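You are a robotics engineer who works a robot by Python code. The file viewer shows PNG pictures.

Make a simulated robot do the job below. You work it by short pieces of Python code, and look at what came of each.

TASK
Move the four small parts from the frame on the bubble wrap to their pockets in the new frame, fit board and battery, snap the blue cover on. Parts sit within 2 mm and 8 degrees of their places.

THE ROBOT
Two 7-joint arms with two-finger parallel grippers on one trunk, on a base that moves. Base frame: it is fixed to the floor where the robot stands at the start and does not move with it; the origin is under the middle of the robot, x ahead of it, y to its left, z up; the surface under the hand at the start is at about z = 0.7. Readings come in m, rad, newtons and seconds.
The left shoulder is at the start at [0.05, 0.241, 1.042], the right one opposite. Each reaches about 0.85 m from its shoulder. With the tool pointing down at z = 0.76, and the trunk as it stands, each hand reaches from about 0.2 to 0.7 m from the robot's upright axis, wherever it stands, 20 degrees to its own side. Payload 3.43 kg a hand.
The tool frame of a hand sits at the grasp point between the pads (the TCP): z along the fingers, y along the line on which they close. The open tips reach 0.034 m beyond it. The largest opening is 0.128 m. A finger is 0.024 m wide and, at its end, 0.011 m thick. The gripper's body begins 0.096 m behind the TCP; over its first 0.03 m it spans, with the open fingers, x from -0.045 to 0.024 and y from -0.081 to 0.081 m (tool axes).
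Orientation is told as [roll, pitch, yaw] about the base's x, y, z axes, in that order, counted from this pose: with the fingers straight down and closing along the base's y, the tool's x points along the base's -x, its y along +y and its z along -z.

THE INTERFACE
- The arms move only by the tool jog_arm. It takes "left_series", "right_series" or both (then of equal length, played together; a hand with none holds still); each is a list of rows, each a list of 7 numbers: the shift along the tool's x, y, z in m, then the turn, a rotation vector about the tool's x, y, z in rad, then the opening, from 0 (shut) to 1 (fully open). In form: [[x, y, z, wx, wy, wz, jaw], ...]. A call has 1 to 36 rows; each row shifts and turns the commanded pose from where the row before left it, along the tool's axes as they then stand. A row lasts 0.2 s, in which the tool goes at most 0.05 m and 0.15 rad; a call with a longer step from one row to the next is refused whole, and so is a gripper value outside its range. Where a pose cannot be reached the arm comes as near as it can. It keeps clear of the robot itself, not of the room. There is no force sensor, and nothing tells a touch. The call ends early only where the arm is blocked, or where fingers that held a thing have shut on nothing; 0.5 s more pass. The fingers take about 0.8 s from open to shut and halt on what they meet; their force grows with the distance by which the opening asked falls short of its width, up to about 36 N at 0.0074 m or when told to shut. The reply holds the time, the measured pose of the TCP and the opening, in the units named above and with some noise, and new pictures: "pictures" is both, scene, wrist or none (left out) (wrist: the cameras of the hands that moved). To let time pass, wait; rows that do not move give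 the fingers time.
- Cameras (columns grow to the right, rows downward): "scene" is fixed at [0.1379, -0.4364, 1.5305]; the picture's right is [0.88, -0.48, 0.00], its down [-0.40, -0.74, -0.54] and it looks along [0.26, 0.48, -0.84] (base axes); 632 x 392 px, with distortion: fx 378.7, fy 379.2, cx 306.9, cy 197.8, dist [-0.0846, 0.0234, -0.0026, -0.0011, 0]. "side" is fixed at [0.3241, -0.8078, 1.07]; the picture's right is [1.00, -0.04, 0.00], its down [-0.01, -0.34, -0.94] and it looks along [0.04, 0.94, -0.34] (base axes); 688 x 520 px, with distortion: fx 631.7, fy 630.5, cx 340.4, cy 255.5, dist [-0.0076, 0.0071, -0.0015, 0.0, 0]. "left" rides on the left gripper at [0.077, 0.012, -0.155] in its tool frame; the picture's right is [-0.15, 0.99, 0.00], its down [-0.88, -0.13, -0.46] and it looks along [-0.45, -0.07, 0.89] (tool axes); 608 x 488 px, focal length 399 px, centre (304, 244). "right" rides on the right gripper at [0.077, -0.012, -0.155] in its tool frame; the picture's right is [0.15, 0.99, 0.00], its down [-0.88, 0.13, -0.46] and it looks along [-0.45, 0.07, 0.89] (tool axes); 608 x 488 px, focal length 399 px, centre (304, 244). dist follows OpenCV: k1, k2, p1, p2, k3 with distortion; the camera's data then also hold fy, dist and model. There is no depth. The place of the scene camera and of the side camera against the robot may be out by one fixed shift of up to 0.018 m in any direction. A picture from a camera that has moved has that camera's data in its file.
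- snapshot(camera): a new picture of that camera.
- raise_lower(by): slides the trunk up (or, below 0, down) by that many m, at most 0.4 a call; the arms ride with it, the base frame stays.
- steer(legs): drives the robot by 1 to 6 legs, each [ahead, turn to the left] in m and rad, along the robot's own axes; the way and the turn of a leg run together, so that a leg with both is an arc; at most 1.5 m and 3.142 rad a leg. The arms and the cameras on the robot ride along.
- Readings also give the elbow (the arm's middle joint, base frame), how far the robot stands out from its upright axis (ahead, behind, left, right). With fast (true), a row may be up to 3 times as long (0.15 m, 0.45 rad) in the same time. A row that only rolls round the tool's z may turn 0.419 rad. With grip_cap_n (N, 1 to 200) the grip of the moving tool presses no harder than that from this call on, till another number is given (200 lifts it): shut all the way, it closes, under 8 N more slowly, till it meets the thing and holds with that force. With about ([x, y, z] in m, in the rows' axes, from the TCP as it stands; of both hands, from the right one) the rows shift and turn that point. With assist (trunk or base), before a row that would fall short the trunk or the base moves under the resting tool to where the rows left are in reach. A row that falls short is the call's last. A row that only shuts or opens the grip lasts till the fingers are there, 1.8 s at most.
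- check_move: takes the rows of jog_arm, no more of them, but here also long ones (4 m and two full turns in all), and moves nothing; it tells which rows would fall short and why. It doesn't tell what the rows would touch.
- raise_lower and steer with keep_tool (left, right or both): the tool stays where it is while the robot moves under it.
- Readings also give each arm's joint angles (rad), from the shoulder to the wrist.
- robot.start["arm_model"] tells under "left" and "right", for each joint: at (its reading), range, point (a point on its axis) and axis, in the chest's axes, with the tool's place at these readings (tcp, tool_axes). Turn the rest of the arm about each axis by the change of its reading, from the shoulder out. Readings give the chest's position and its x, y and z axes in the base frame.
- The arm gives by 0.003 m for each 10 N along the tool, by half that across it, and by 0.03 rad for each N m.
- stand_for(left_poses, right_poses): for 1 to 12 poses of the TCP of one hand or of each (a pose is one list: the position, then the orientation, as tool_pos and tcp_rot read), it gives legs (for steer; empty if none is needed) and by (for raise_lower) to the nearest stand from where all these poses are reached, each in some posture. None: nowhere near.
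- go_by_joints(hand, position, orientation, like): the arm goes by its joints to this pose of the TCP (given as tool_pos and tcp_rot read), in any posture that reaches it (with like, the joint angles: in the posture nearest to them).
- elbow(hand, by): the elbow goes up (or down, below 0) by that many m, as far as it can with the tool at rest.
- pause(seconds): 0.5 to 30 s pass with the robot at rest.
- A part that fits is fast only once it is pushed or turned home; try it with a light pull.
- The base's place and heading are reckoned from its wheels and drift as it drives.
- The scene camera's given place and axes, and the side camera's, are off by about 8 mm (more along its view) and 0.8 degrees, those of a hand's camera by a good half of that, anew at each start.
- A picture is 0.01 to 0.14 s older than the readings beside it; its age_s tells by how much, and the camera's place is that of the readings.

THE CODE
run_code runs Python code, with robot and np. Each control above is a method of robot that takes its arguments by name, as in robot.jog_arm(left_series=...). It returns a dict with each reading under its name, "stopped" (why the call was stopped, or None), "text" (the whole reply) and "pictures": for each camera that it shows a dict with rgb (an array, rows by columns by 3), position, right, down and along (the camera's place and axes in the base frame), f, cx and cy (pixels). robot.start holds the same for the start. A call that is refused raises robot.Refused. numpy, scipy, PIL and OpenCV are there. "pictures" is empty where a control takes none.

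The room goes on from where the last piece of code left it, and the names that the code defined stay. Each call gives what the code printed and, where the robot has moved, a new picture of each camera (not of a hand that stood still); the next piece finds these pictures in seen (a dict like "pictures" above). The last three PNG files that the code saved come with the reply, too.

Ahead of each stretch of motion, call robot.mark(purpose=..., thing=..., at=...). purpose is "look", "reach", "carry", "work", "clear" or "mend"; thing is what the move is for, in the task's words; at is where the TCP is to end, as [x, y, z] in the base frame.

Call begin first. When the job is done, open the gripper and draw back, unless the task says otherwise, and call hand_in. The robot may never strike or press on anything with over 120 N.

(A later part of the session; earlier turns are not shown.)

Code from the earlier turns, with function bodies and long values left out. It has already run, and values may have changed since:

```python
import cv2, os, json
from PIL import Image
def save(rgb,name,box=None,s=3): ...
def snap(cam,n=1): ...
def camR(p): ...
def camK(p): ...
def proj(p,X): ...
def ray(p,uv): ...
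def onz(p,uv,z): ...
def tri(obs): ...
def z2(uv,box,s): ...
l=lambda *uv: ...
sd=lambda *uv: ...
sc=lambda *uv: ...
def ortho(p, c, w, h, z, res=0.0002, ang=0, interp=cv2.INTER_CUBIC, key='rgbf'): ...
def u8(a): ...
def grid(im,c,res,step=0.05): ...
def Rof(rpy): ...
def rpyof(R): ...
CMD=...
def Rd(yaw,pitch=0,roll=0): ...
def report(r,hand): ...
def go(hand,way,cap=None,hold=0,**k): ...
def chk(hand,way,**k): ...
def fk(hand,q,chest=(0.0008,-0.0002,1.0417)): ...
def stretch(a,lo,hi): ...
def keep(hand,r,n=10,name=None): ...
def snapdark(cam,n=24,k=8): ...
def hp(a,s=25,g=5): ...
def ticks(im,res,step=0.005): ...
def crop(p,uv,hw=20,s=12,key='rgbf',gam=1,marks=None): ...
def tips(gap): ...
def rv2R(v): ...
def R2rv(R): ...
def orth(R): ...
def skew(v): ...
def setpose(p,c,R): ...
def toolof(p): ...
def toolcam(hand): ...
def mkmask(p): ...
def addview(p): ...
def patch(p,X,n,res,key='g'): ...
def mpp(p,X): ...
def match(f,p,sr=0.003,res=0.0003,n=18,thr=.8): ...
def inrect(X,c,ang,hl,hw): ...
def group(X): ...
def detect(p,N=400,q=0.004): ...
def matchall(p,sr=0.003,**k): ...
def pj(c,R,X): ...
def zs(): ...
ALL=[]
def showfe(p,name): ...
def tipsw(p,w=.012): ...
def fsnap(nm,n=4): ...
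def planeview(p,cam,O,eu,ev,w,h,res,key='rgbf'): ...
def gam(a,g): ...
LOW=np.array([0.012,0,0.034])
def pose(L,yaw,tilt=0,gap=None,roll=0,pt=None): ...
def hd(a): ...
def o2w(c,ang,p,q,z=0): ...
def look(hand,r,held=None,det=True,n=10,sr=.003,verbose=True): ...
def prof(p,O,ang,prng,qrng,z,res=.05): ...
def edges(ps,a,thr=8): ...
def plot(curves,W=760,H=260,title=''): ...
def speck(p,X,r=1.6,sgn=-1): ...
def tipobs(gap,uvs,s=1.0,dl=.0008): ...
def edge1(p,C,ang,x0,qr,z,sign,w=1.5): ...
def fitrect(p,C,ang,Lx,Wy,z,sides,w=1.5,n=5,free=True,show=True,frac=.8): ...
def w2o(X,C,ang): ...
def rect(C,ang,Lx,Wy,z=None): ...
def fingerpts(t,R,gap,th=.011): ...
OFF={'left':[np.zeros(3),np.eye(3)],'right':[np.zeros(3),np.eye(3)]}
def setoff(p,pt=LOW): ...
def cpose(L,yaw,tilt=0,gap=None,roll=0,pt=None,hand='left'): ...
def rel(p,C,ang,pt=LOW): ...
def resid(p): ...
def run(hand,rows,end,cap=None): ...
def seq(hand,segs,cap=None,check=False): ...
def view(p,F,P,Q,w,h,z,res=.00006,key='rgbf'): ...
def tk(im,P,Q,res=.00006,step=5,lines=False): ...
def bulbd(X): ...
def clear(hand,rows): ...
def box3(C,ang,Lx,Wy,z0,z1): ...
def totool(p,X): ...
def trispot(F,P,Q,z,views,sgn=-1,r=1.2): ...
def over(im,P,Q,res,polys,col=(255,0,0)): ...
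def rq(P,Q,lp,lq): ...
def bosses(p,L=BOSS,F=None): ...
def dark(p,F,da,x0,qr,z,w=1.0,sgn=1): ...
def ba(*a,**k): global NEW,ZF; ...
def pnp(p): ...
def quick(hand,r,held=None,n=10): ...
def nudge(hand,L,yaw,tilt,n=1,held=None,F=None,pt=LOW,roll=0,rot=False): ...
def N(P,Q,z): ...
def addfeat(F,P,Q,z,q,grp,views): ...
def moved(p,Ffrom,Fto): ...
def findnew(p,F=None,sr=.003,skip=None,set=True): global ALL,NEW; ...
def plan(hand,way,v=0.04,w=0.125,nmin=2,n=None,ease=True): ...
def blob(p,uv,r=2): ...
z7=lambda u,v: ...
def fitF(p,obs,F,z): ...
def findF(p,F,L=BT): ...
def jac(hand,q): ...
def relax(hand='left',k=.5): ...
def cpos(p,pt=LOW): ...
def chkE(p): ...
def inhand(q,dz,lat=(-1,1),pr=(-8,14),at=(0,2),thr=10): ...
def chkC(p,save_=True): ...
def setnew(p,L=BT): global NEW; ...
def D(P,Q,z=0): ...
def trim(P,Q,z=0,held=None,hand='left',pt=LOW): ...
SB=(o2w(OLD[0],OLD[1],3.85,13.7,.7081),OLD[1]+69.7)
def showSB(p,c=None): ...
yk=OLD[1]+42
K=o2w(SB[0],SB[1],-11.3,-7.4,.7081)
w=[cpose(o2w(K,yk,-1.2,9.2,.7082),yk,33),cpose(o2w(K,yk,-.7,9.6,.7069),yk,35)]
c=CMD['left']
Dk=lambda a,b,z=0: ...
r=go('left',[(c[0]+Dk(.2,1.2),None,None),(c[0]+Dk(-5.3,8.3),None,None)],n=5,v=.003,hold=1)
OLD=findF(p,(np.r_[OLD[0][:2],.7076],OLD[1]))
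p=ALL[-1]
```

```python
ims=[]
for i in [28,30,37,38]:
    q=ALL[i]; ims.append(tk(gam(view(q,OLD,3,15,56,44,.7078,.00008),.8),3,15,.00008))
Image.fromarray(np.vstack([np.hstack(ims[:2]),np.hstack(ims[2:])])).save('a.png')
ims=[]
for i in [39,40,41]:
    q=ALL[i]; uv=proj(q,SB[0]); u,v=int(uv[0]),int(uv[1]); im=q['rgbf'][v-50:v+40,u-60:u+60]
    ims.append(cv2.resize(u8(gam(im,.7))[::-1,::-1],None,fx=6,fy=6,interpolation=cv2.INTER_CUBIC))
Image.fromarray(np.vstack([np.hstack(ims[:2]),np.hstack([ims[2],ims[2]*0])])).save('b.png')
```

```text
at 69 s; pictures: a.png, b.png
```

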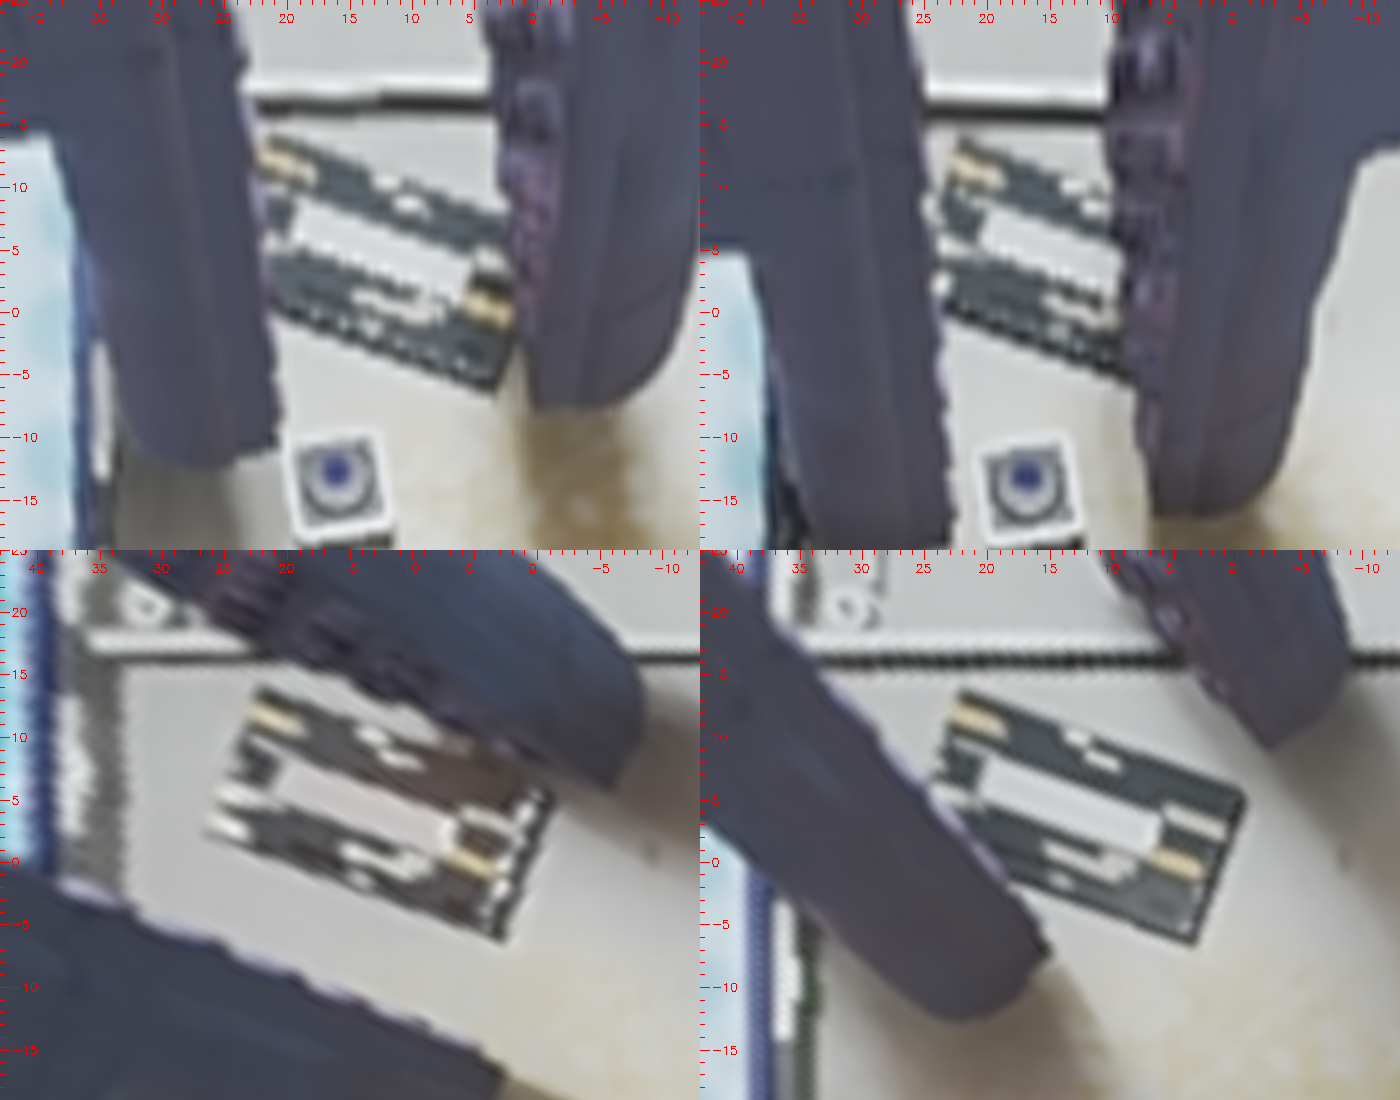

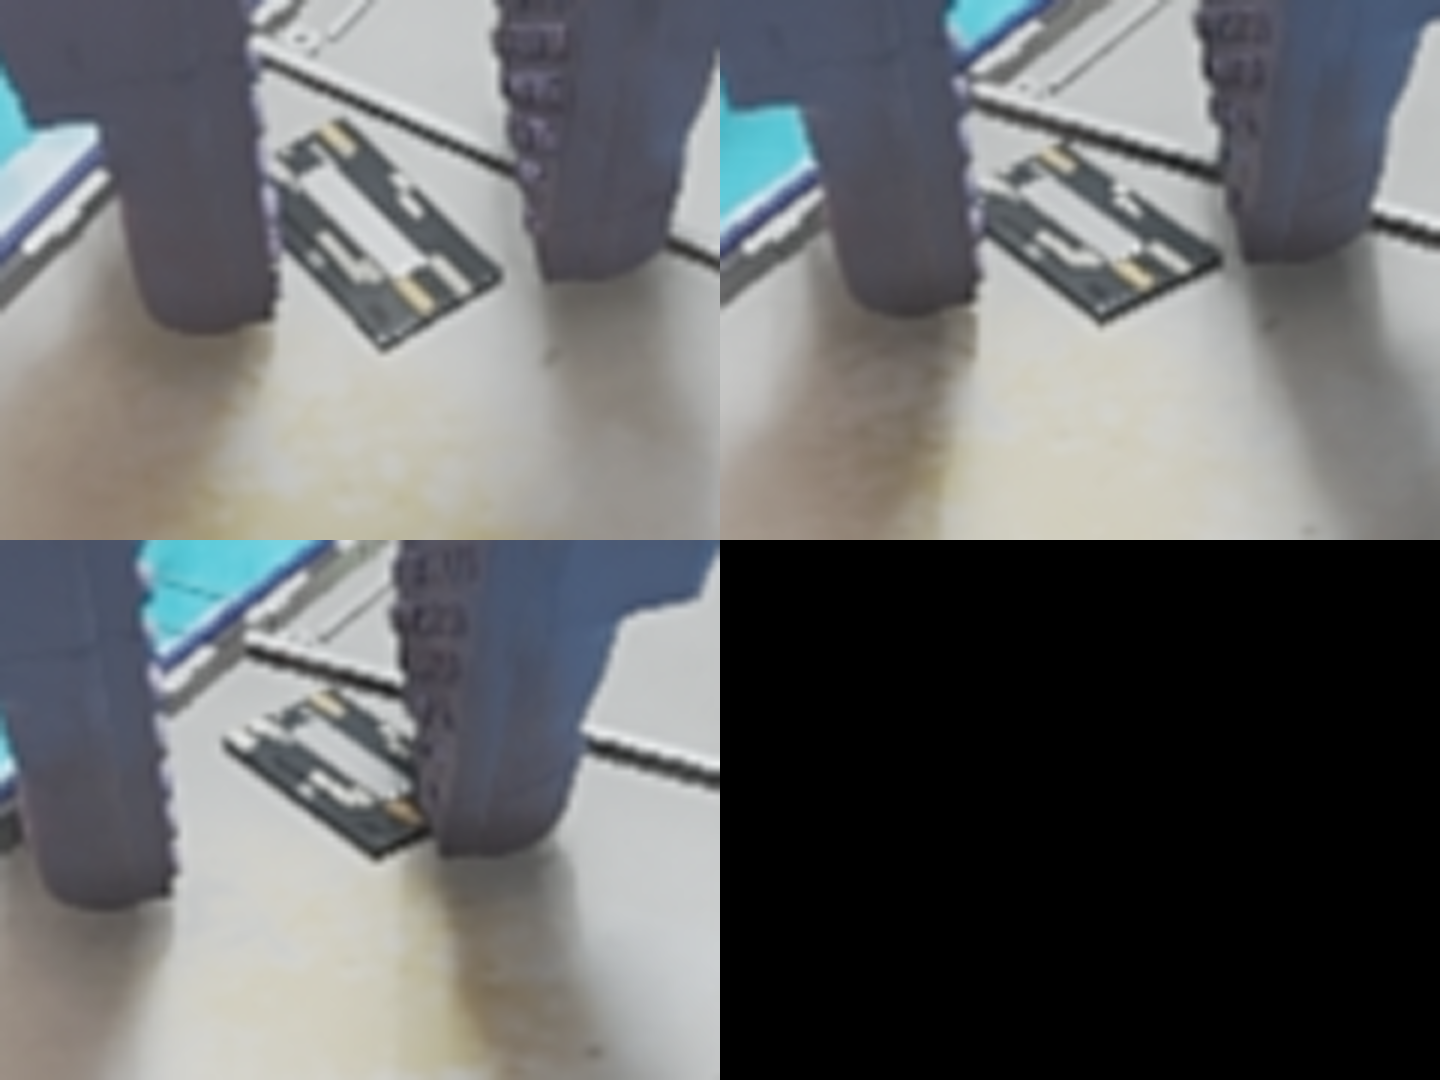

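```python
Pc=o2w(OLD[0],OLD[1],2.6,11.6,.7098); print(Pc)
robot.mark(purpose='reach',thing='charging board (small part)',at=pose(Pc,yk,20)[0].round(4).tolist())
relax()
t,R=toolof(ALL[-1]); L0=t+R@LOW
way=[cpose(L0+[.001,0,.0032],yk,32,.016),cpose(Pc+[-.002,0,.0008],yk,22,0.0),cpose(Pc,yk,20,0.0)]
rows,end=plan('left',way,n=7); clear('left',rows)
r=go('left',way,n=7,hold=1,cap=15)
p=quick('left',r); rel(p,*OLD[:2]); setoff(p)
def zoom(q,c,w=60,h=45,s=7,g=.7):
    uv=proj(q,c); u,v=int(uv[0]),int(uv[1]); im=q['rgbf'][max(0,v-h):v+h,max(0,u-w):u+w]
    return cv2.resize(u8(gam(im,g))[::-1,::-1],None,fx=s,fy=s,interpolation=cv2.INTER_CUBIC)
Image.fromarray(zoom(p,Pc)).save('a.png')
Image.fromarray(tk(gam(view(p,OLD,0,12,60,50,.7078,.00007),.8),0,12,.00007)).save('b.png')
```

```text
[0.58592246 0.15462425 0.7098    ]
bulb mm [107, 100, 83, 52, 36, 30, 29] fan 0.07 z [8, 9, 10, 10, 10, 10, 10]
left t 70.2 stopped None pos [0.5847 0.1558 0.7463] err mm [-0.2  0.1  0.6] rot [  0.11 -20.05  33.23] gap 0.0 q [1.557, 0.403, -1.791, 1.4, 1.239, -1.363, 1.651] elbow [0.3428, 0.3475, 1.036] chest [-0.0006, 0.0005, 1.0431]
view 40 cam in tool [  77.63   10.17 -153.72]
id 42 matches 38 34 -meas [ 1.67 -0.1   0.2 ] LOW [0.5871 0.1552 0.7096]
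LOW rel [  3.64  12.31 709.59] dyaw 42.44 roll -0.07 tilt 19.94
offset mm [ 1.83 -0.71 -0.01] deg [-0.03  0.05 -0.03]
at 70 s; pictures: scene, left, side, a.png, b.png
```

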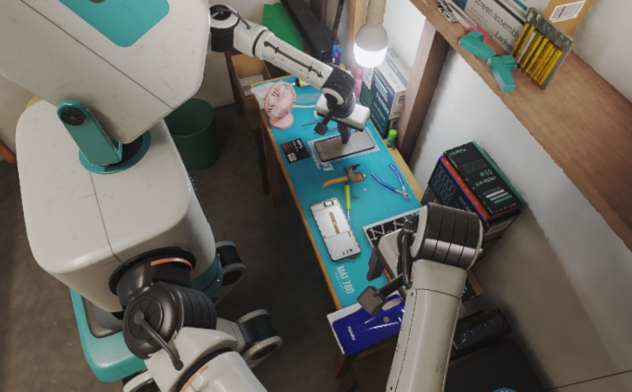

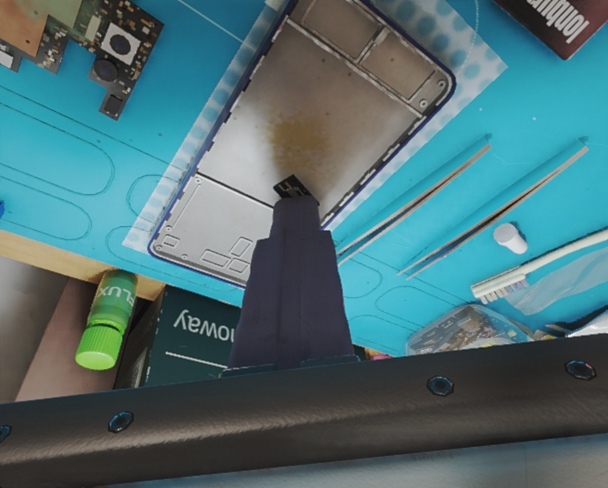

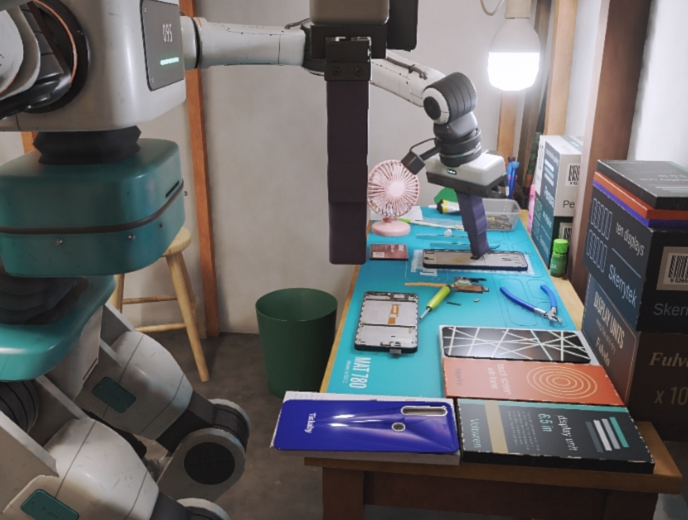

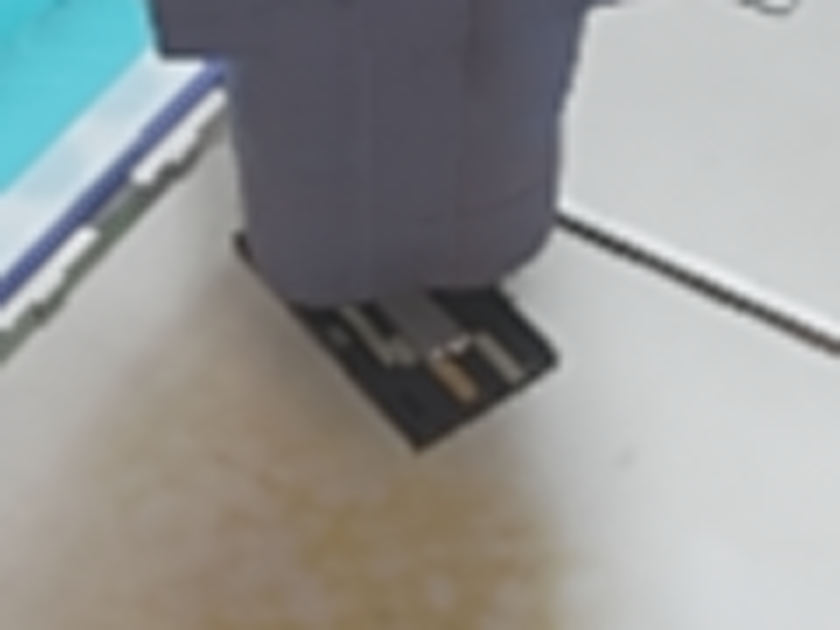

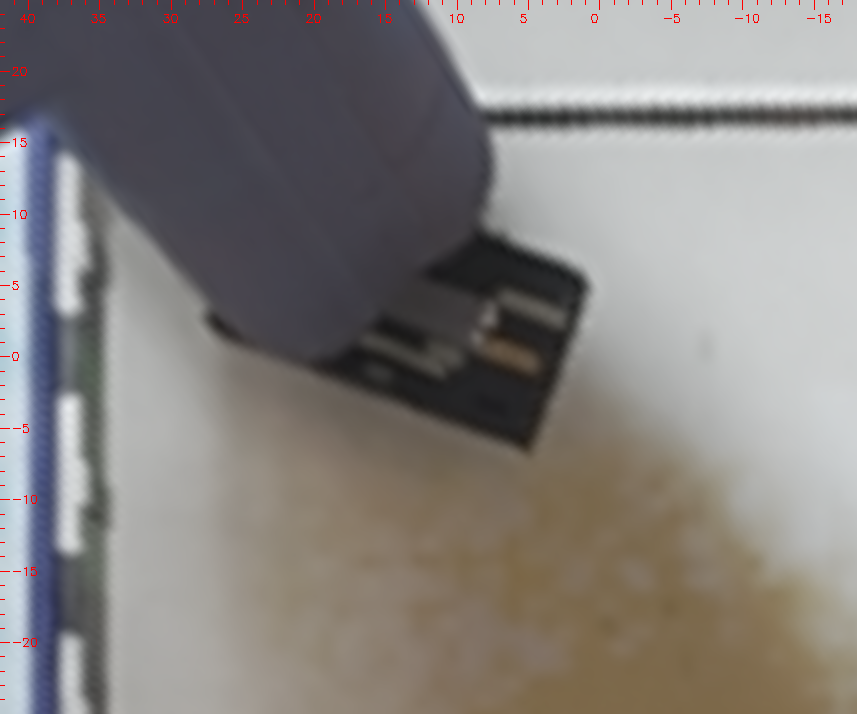

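```python
Pe=o2w(OLD[0],OLD[1],-14.5,2,.7065)
robot.mark(purpose='work',thing='charging board (slide it clear of the rib)',at=pose(Pe,yk,20)[0].round(4).tolist())
c=CMD['left']; r=go('left',[(c[0]+[0,0,-.0032],None,None)],n=2,hold=2)
p=quick('left',r); rel(p,*OLD[:2])
Image.fromarray(zoom(p,Pc)).save('a.png')
print(findF(p,OLD) if False else '')
Image.fromarray(tk(gam(view(p,OLD,0,12,60,50,.7078,.00007),.8),0,12,.00007)).save('b.png')
```

```text
left t 71.1 stopped None pos [0.5868 0.1553 0.7451] err mm [ 1.9 -0.4  2.6] rot [  0.06 -20.17  33.23] gap 0.0 q [1.576, 0.401, -1.817, 1.403, 1.255, -1.347, 1.658] elbow [0.3439, 0.3455, 1.041] chest [0.0005, 0.0006, 1.0398]
view 41 cam in tool [  77.74   12.01 -155.21]
id 43 matches 37 35 -meas [ 0.26 -0.14 -0.09] LOW [0.5872 0.1552 0.7088]
LOW rel [  3.8   12.4  708.83] dyaw 42.44 roll -0.20 tilt 20.21
at 71 s; pictures: scene, side, a.png, b.png
```

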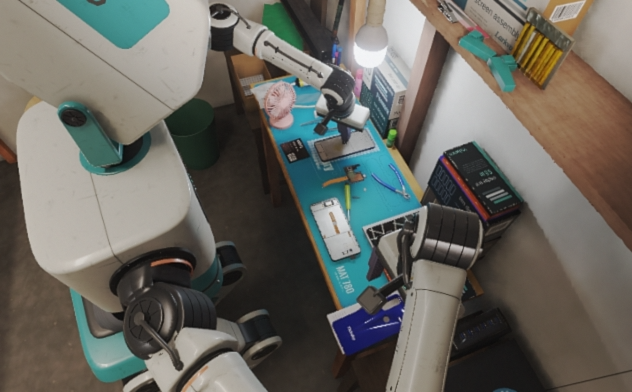

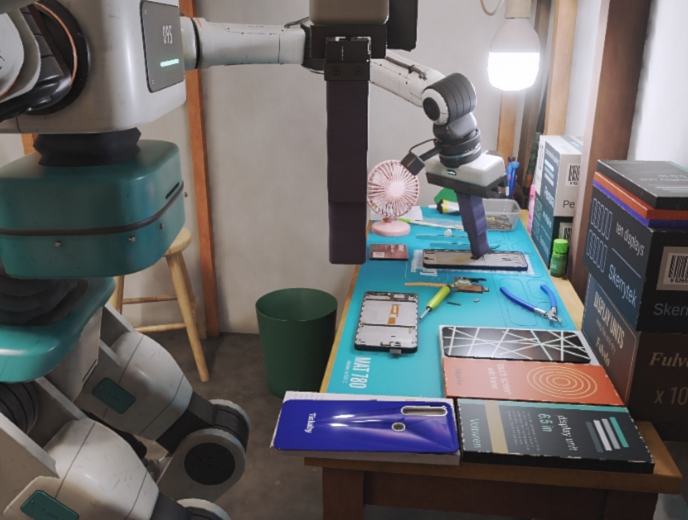

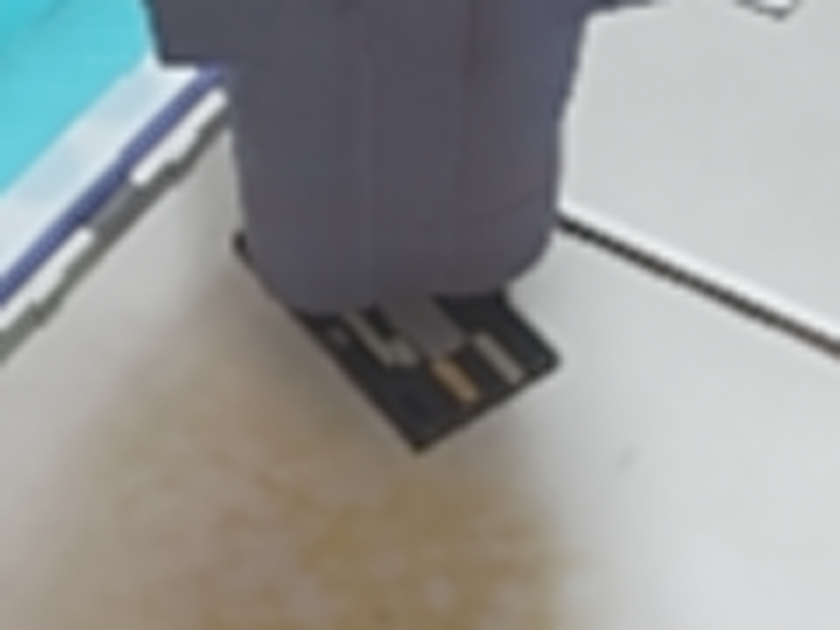

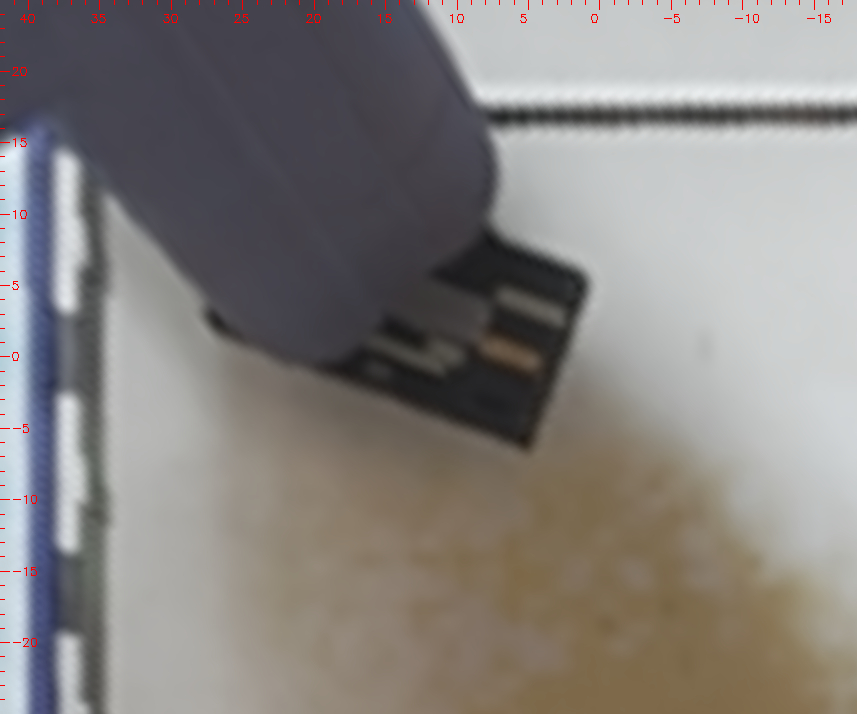

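```python
dv=hd(OLD[1]+210)
c=CMD['left']; r=go('left',[(c[0]+dv*.001+[0,0,.0014],None,None),(c[0]+dv*.008+[0,0,.0015],None,None)],n=3,hold=1)
p=quick('left',r); rel(p,*OLD[:2])
Image.fromarray(zoom(p,Pc)).save('a.png')
Image.fromarray(tk(gam(view(p,OLD,0,12,60,50,.7078,.00007),.8),0,12,.00007)).save('b.png')
```

```text
left t 72.2 stopped None pos [0.5782 0.1541 0.745 ] err mm [0.8 1.2 1. ] rot [  0.11 -20.17  33.23] gap 0.0 q [1.578, 0.412, -1.817, 1.445, 1.25, -1.36, 1.689] elbow [0.3447, 0.3492, 1.0368] chest [0.0007, 0.0006, 1.0398]
view 42 cam in tool [  77.65    9.98 -154.74]
id 44 matches 48 44 -meas [-0.89 -0.84  0.39] LOW [0.578  0.1527 0.7089]
LOW rel [ -4.92   8.4  708.94] dyaw 42.50 roll 0.03 tilt 20.20
at 72 s; pictures: scene, left, side, a.png, b.png
```

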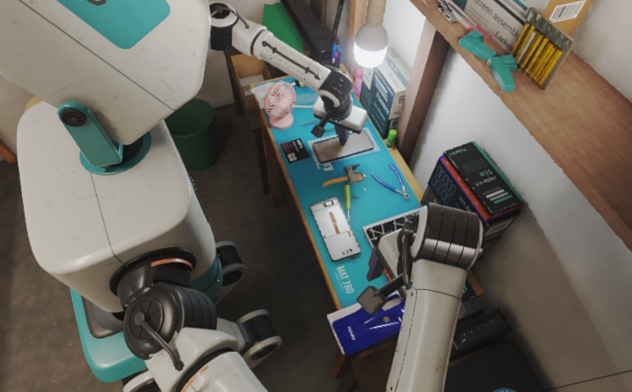

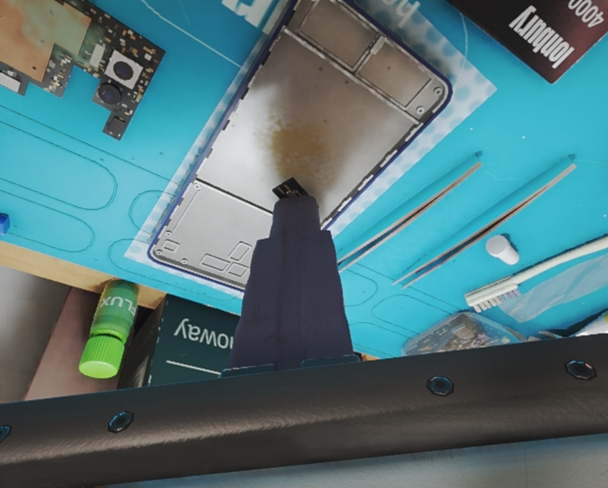

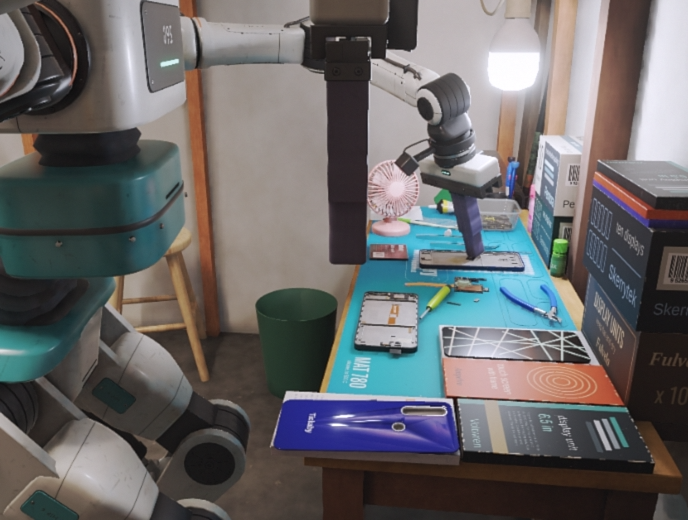

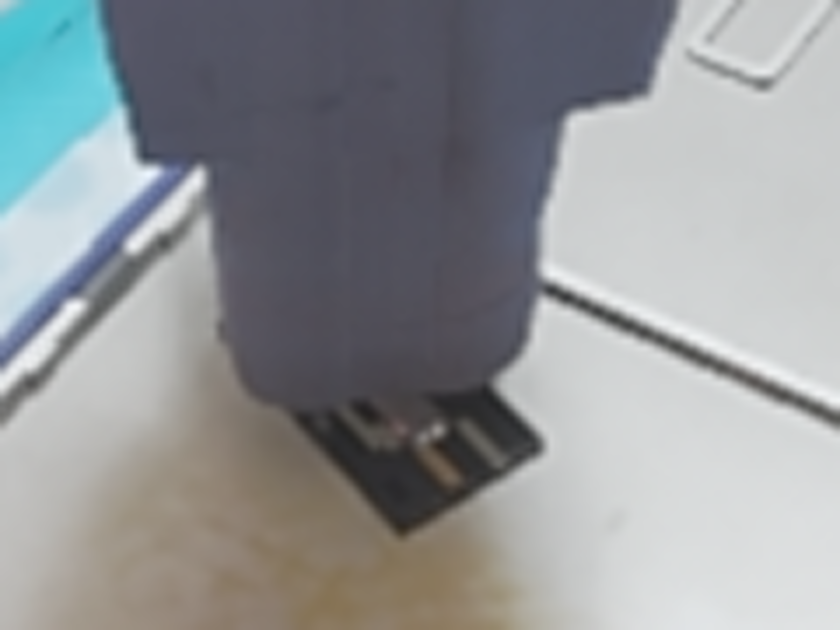

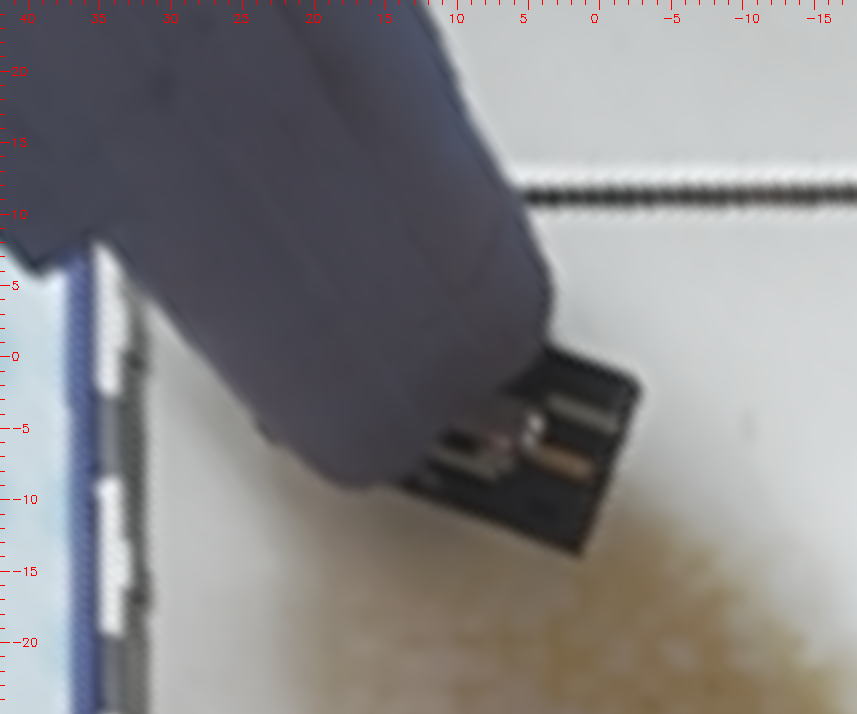

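```python
OLD0=OLD
g=(o2w(OLD[0],OLD[1],-5.6,-2.8,OLD[0][2]),OLD[1])
res=findF(p,g); print(res)
OLD=(g[0],g[1]) if res is None else (res[0],res[1])
print(w2o(OLD[0],*OLD0))
Ph=o2w(OLD[0],OLD[1],12.6,8.5,.7108)
robot.mark(purpose='mend',thing='charging board (hook it clear of the rib)',at=pose(Ph,OLD[1],28)[0].round(4).tolist())
OFF['left'][0]=np.array([.0015,-.0006,0.0])
t,R=toolof(p); L0=t+R@LOW
way=[cpose(L0+[.001,0,.0032],yk-4,21),cpose(Ph+[-.002,0,.0012],OLD[1]+5,27),cpose(Ph,OLD[1],28)]
rows,end=plan('left',way); clear('left',rows); chk('left',way)
```

```text
frame [0.5753  0.14166 0.70666] -9.41 res 0.38 6
(array([0.57529593, 0.1416564 , 0.70666062]), np.float64(-9.413295419104644))
[ -5.77548916  -2.92375704 706.6606202 ]
bulb mm [39, 45, 52, 58, 63, 66, 68, 69] fan 0.048 z [10, 12, 12, 12, 12, 12, 11, 11]
8 every row is in reach
at 72 s; pictures: scene, side
```

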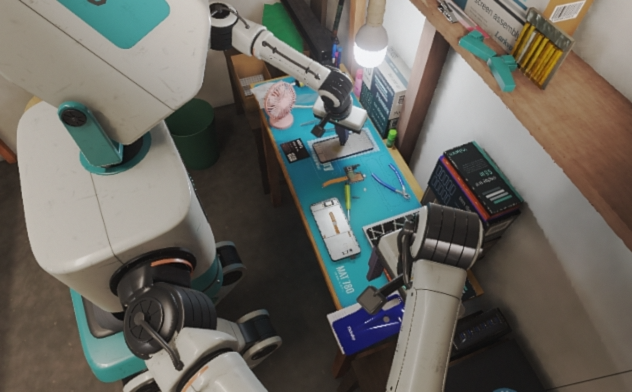

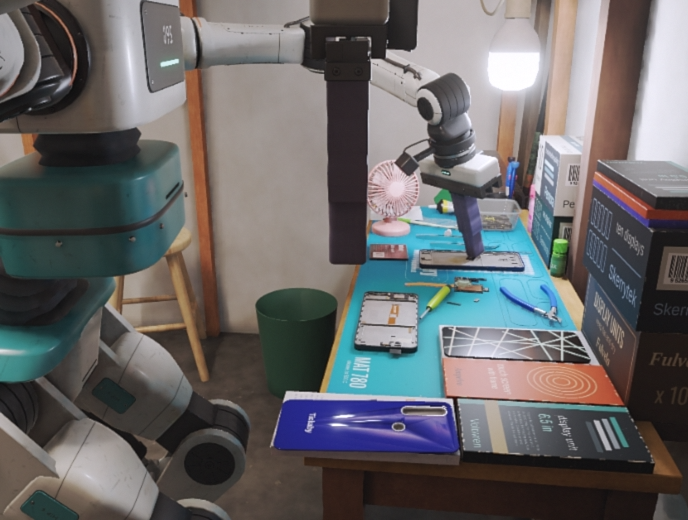

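```python
OLD=(np.r_[OLD[0][:2],.7072],OLD[1])
c=CMD['left']
way=[(c[0]+[0,0,.0035],None,None),cpose(Ph+[-.002,0,.0012],OLD[1]+5,27),cpose(Ph,OLD[1],28)]
rows,end=plan('left',way); clear('left',rows)
r=go('left',way,hold=1)
p=look('left',r,verbose=False); rel(p,*OLD[:2]); setoff(p); res=findF(p,OLD)
Image.fromarray(zoom(p,Ph)).save('a.png')
Image.fromarray(tk(gam(view(p,OLD,3,8,70,50,.7078,.00007),.8),3,8,.00007)).save('b.png')
```

```text
bulb mm [37, 37, 39, 44, 51, 58, 63, 67, 68, 69] fan 0.048 z [9, 11, 12, 12, 12, 12, 12, 12, 11, 11]
left t 74.7 stopped None pos [0.5829 0.15   0.7461] err mm [ 0.6  0.6 -0.3] rot [  0.06 -28.13  -9.57] gap 0.0 q [1.578, 0.628, -1.852, 1.674, 1.105, -1.014, 1.065] elbow [0.3112, 0.4071, 1.0383] chest [0.0004, -0.0002, 1.0416]
view 43 cam in tool [  76.91    8.89 -155.87]
id 45 matches 75 72 tool [0.5828 0.1492 0.7469] -cmd [ 0.5  -0.28  0.43] -meas [0.22 0.47 0.54] rpy [  0.06 -28.09  -9.55] LOW [0.5881 0.1483 0.7112]
LOW rel [ 11.59   8.65 711.23] dyaw -0.14 roll 0.06 tilt 28.09
offset mm [ 0.52 -0.29  0.43] deg [ 0.01 -0.05 -0.14]
frame [0.57525 0.14178 0.70757] -8.95 res 0.07 4
at 75 s; pictures: scene, left, side, a.png, b.png
```

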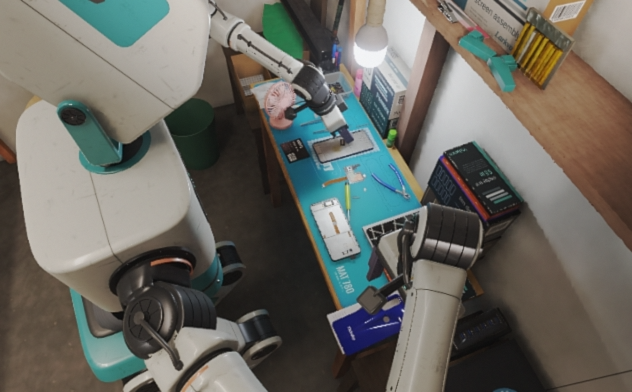

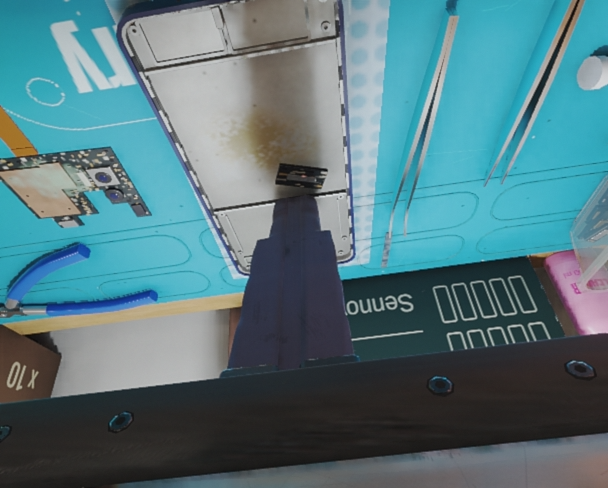

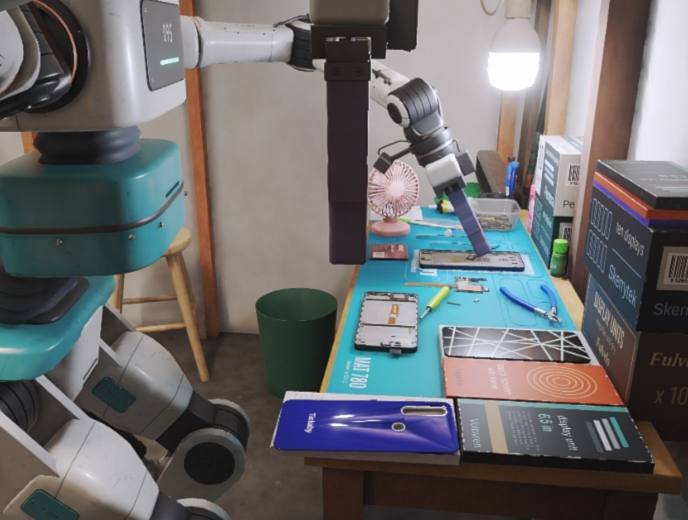

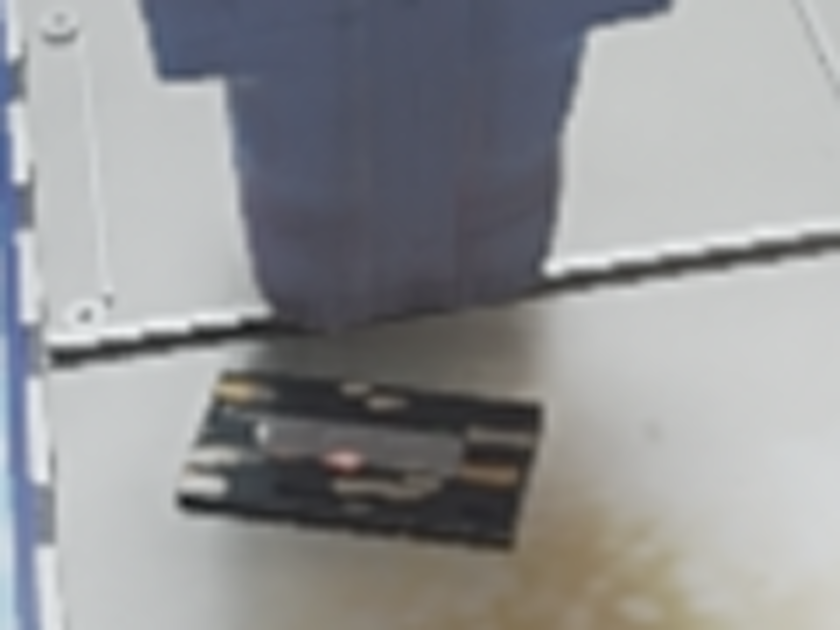

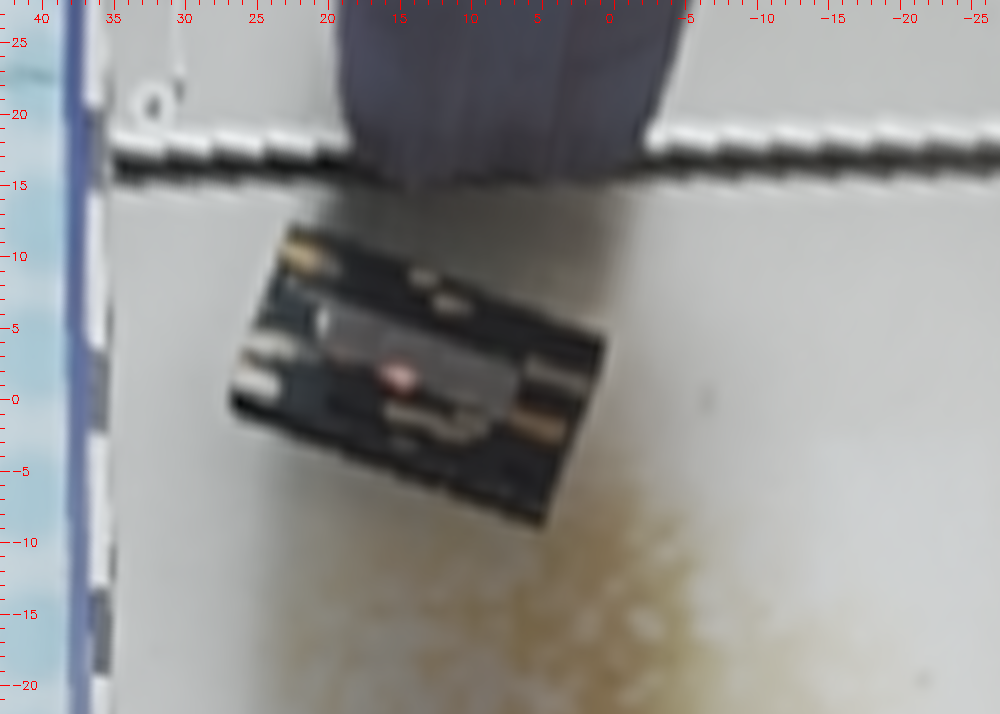

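```python
c=CMD['left']; r=go('left',[(c[0]+hd(OLD[1])*.0012+[0,0,-.0015],None,None),(c[0]+hd(OLD[1])*.0013+[0,0,-.0040],None,None)],n=2,hold=2)
p=quick('left',r); rel(p,*OLD[:2]); setoff(p); res=findF(p,OLD)
Image.fromarray(zoom(p,Ph)).save('a.png')
Image.fromarray(tk(gam(view(p,OLD,3,8,70,50,.7072,.00007),.8),3,8,.00007)).save('b.png')
```

```text
left t 75.6 stopped None pos [0.5839 0.1479 0.743 ] err mm [ 0.3 -1.3  0.6] rot [  0.   -28.02  -9.57] gap 0.0 q [1.583, 0.616, -1.873, 1.662, 1.107, -0.997, 1.073] elbow [0.3169, 0.406, 1.0407] chest [-0.0007, -0.0002, 1.0429]
view 44 cam in tool [  77.23   11.13 -154.83]
id 46 matches 77 73 -meas [0.1  0.31 0.56] LOW [0.5893 0.1471 0.7077]
LOW rel [ 12.97   7.7  707.7 ] dyaw -0.07 roll 0.00 tilt 28.06
offset mm [ 0.45 -1.24  0.9 ] deg [-0.03 -0.01 -0.1 ]
frame [0.57517 0.14183 0.70769] -8.98 res 0.11 4
at 76 s; pictures: scene, left, side, a.png, b.png
```

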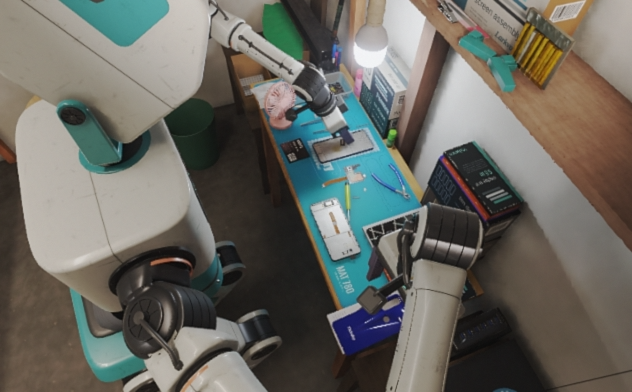

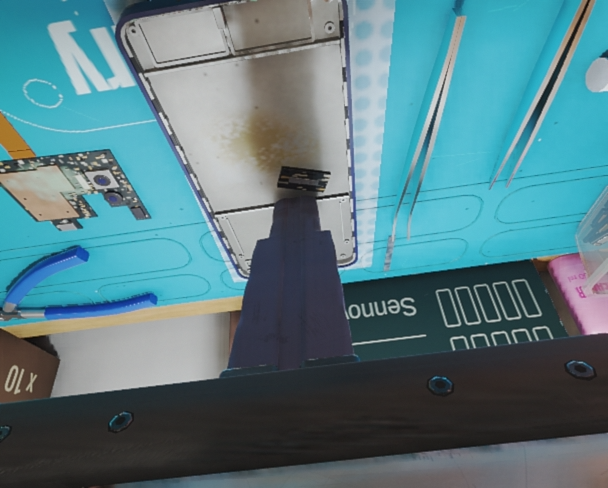

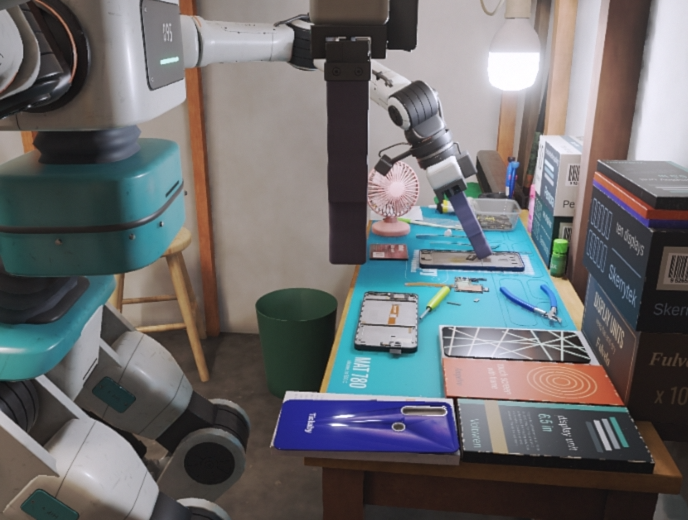

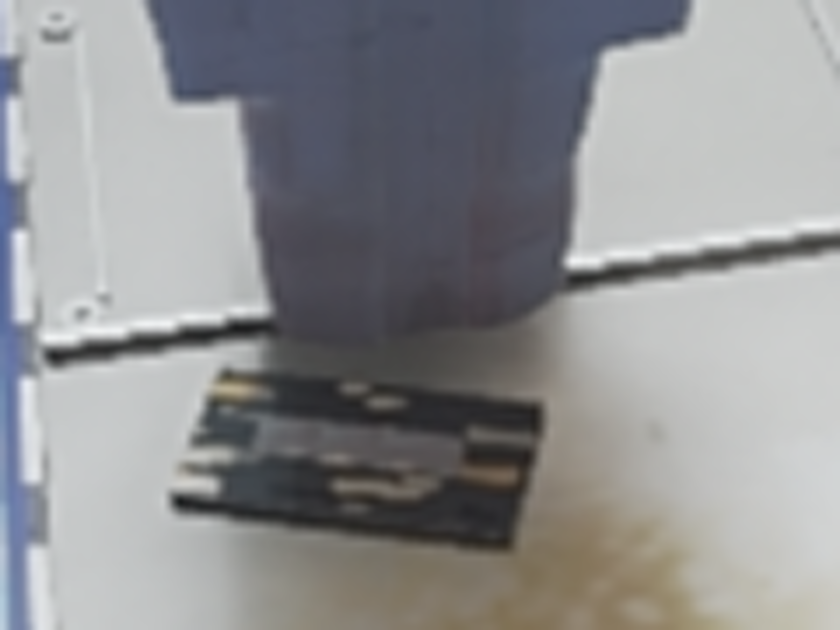

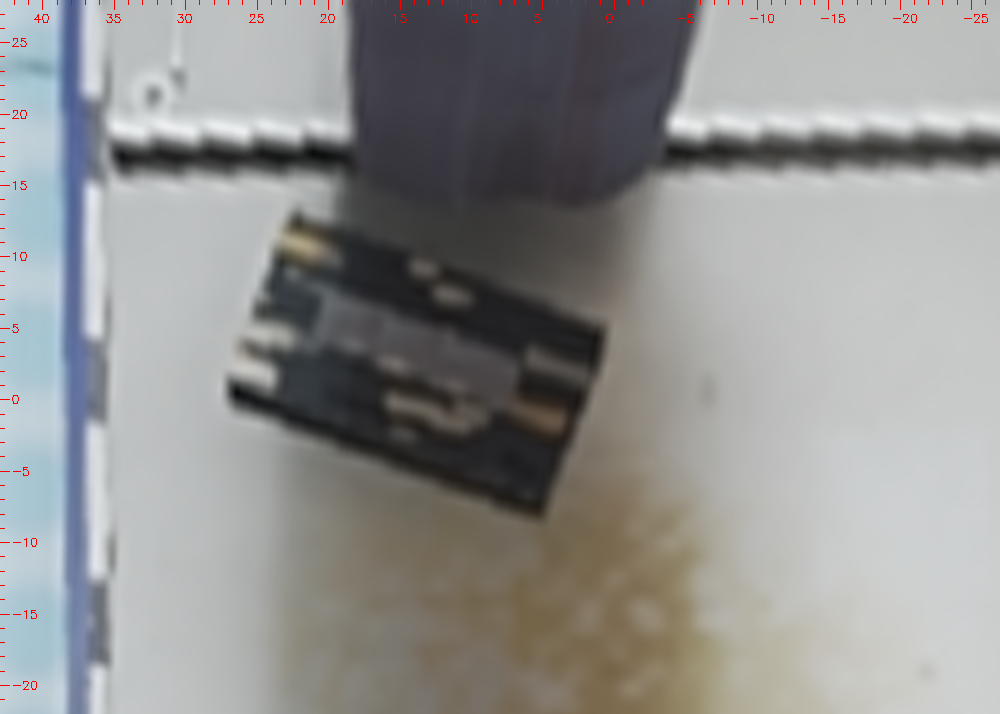

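```python
def DO(P,Q,z=0): return hd(OLD[1])*P/1e3+hd(OLD[1]+90)*Q/1e3+np.array([0,0,z/1e3])
c=CMD['left']
robot.mark(purpose='work',thing='charging board (slide it clear of the rib)',at=(c[0]+DO(-28,-5.5,-.4)).round(4).tolist())
r=go('left',[(c[0]+DO(-2.5,3,-.35),None,None),(c[0]+DO(-7,3.5,-.4),None,None),(c[0]+DO(-28,-5.5,-.4),None,None)],v=.005,hold=1)
p=quick('left',r); rel(p,*OLD[:2]); setoff(p); res=findF(p,OLD)
Image.fromarray(zoom(p,o2w(OLD[0],OLD[1],-18,4,.707))).save('a.png')
Image.fromarray(tk(gam(view(p,OLD,-10,5,70,66,.7072,.00007),.8),-10,5,.00007)).save('b.png')
```

```text
left t 77.3 stopped None pos [0.5573 0.1489 0.7414] err mm [ 2.3  0.5 -0.6] rot [  0.11 -28.13  -9.45] gap 0.0 q [1.58, 0.663, -1.876, 1.784, 1.045, -1.031, 1.155] elbow [0.3087, 0.4174, 1.0377] chest [-0.0007, -0.0002, 1.0429]
view 45 cam in tool [  76.44   11.27 -156.51]
id 47 matches 84 82 -meas [-0.74 -0.26 -0.04] LOW [0.5618 0.1475 0.7063]
LOW rel [-14.31   3.59 706.32] dyaw -0.12 roll 0.08 tilt 28.05
offset mm [ 1.39  0.02 -0.08] deg [ 0.03 -0.01 -0.11]
frame [0.5751  0.14115 0.70781] -9.61 res 0.67 4
at 77 s; pictures: scene, left, side, a.png, b.png
```

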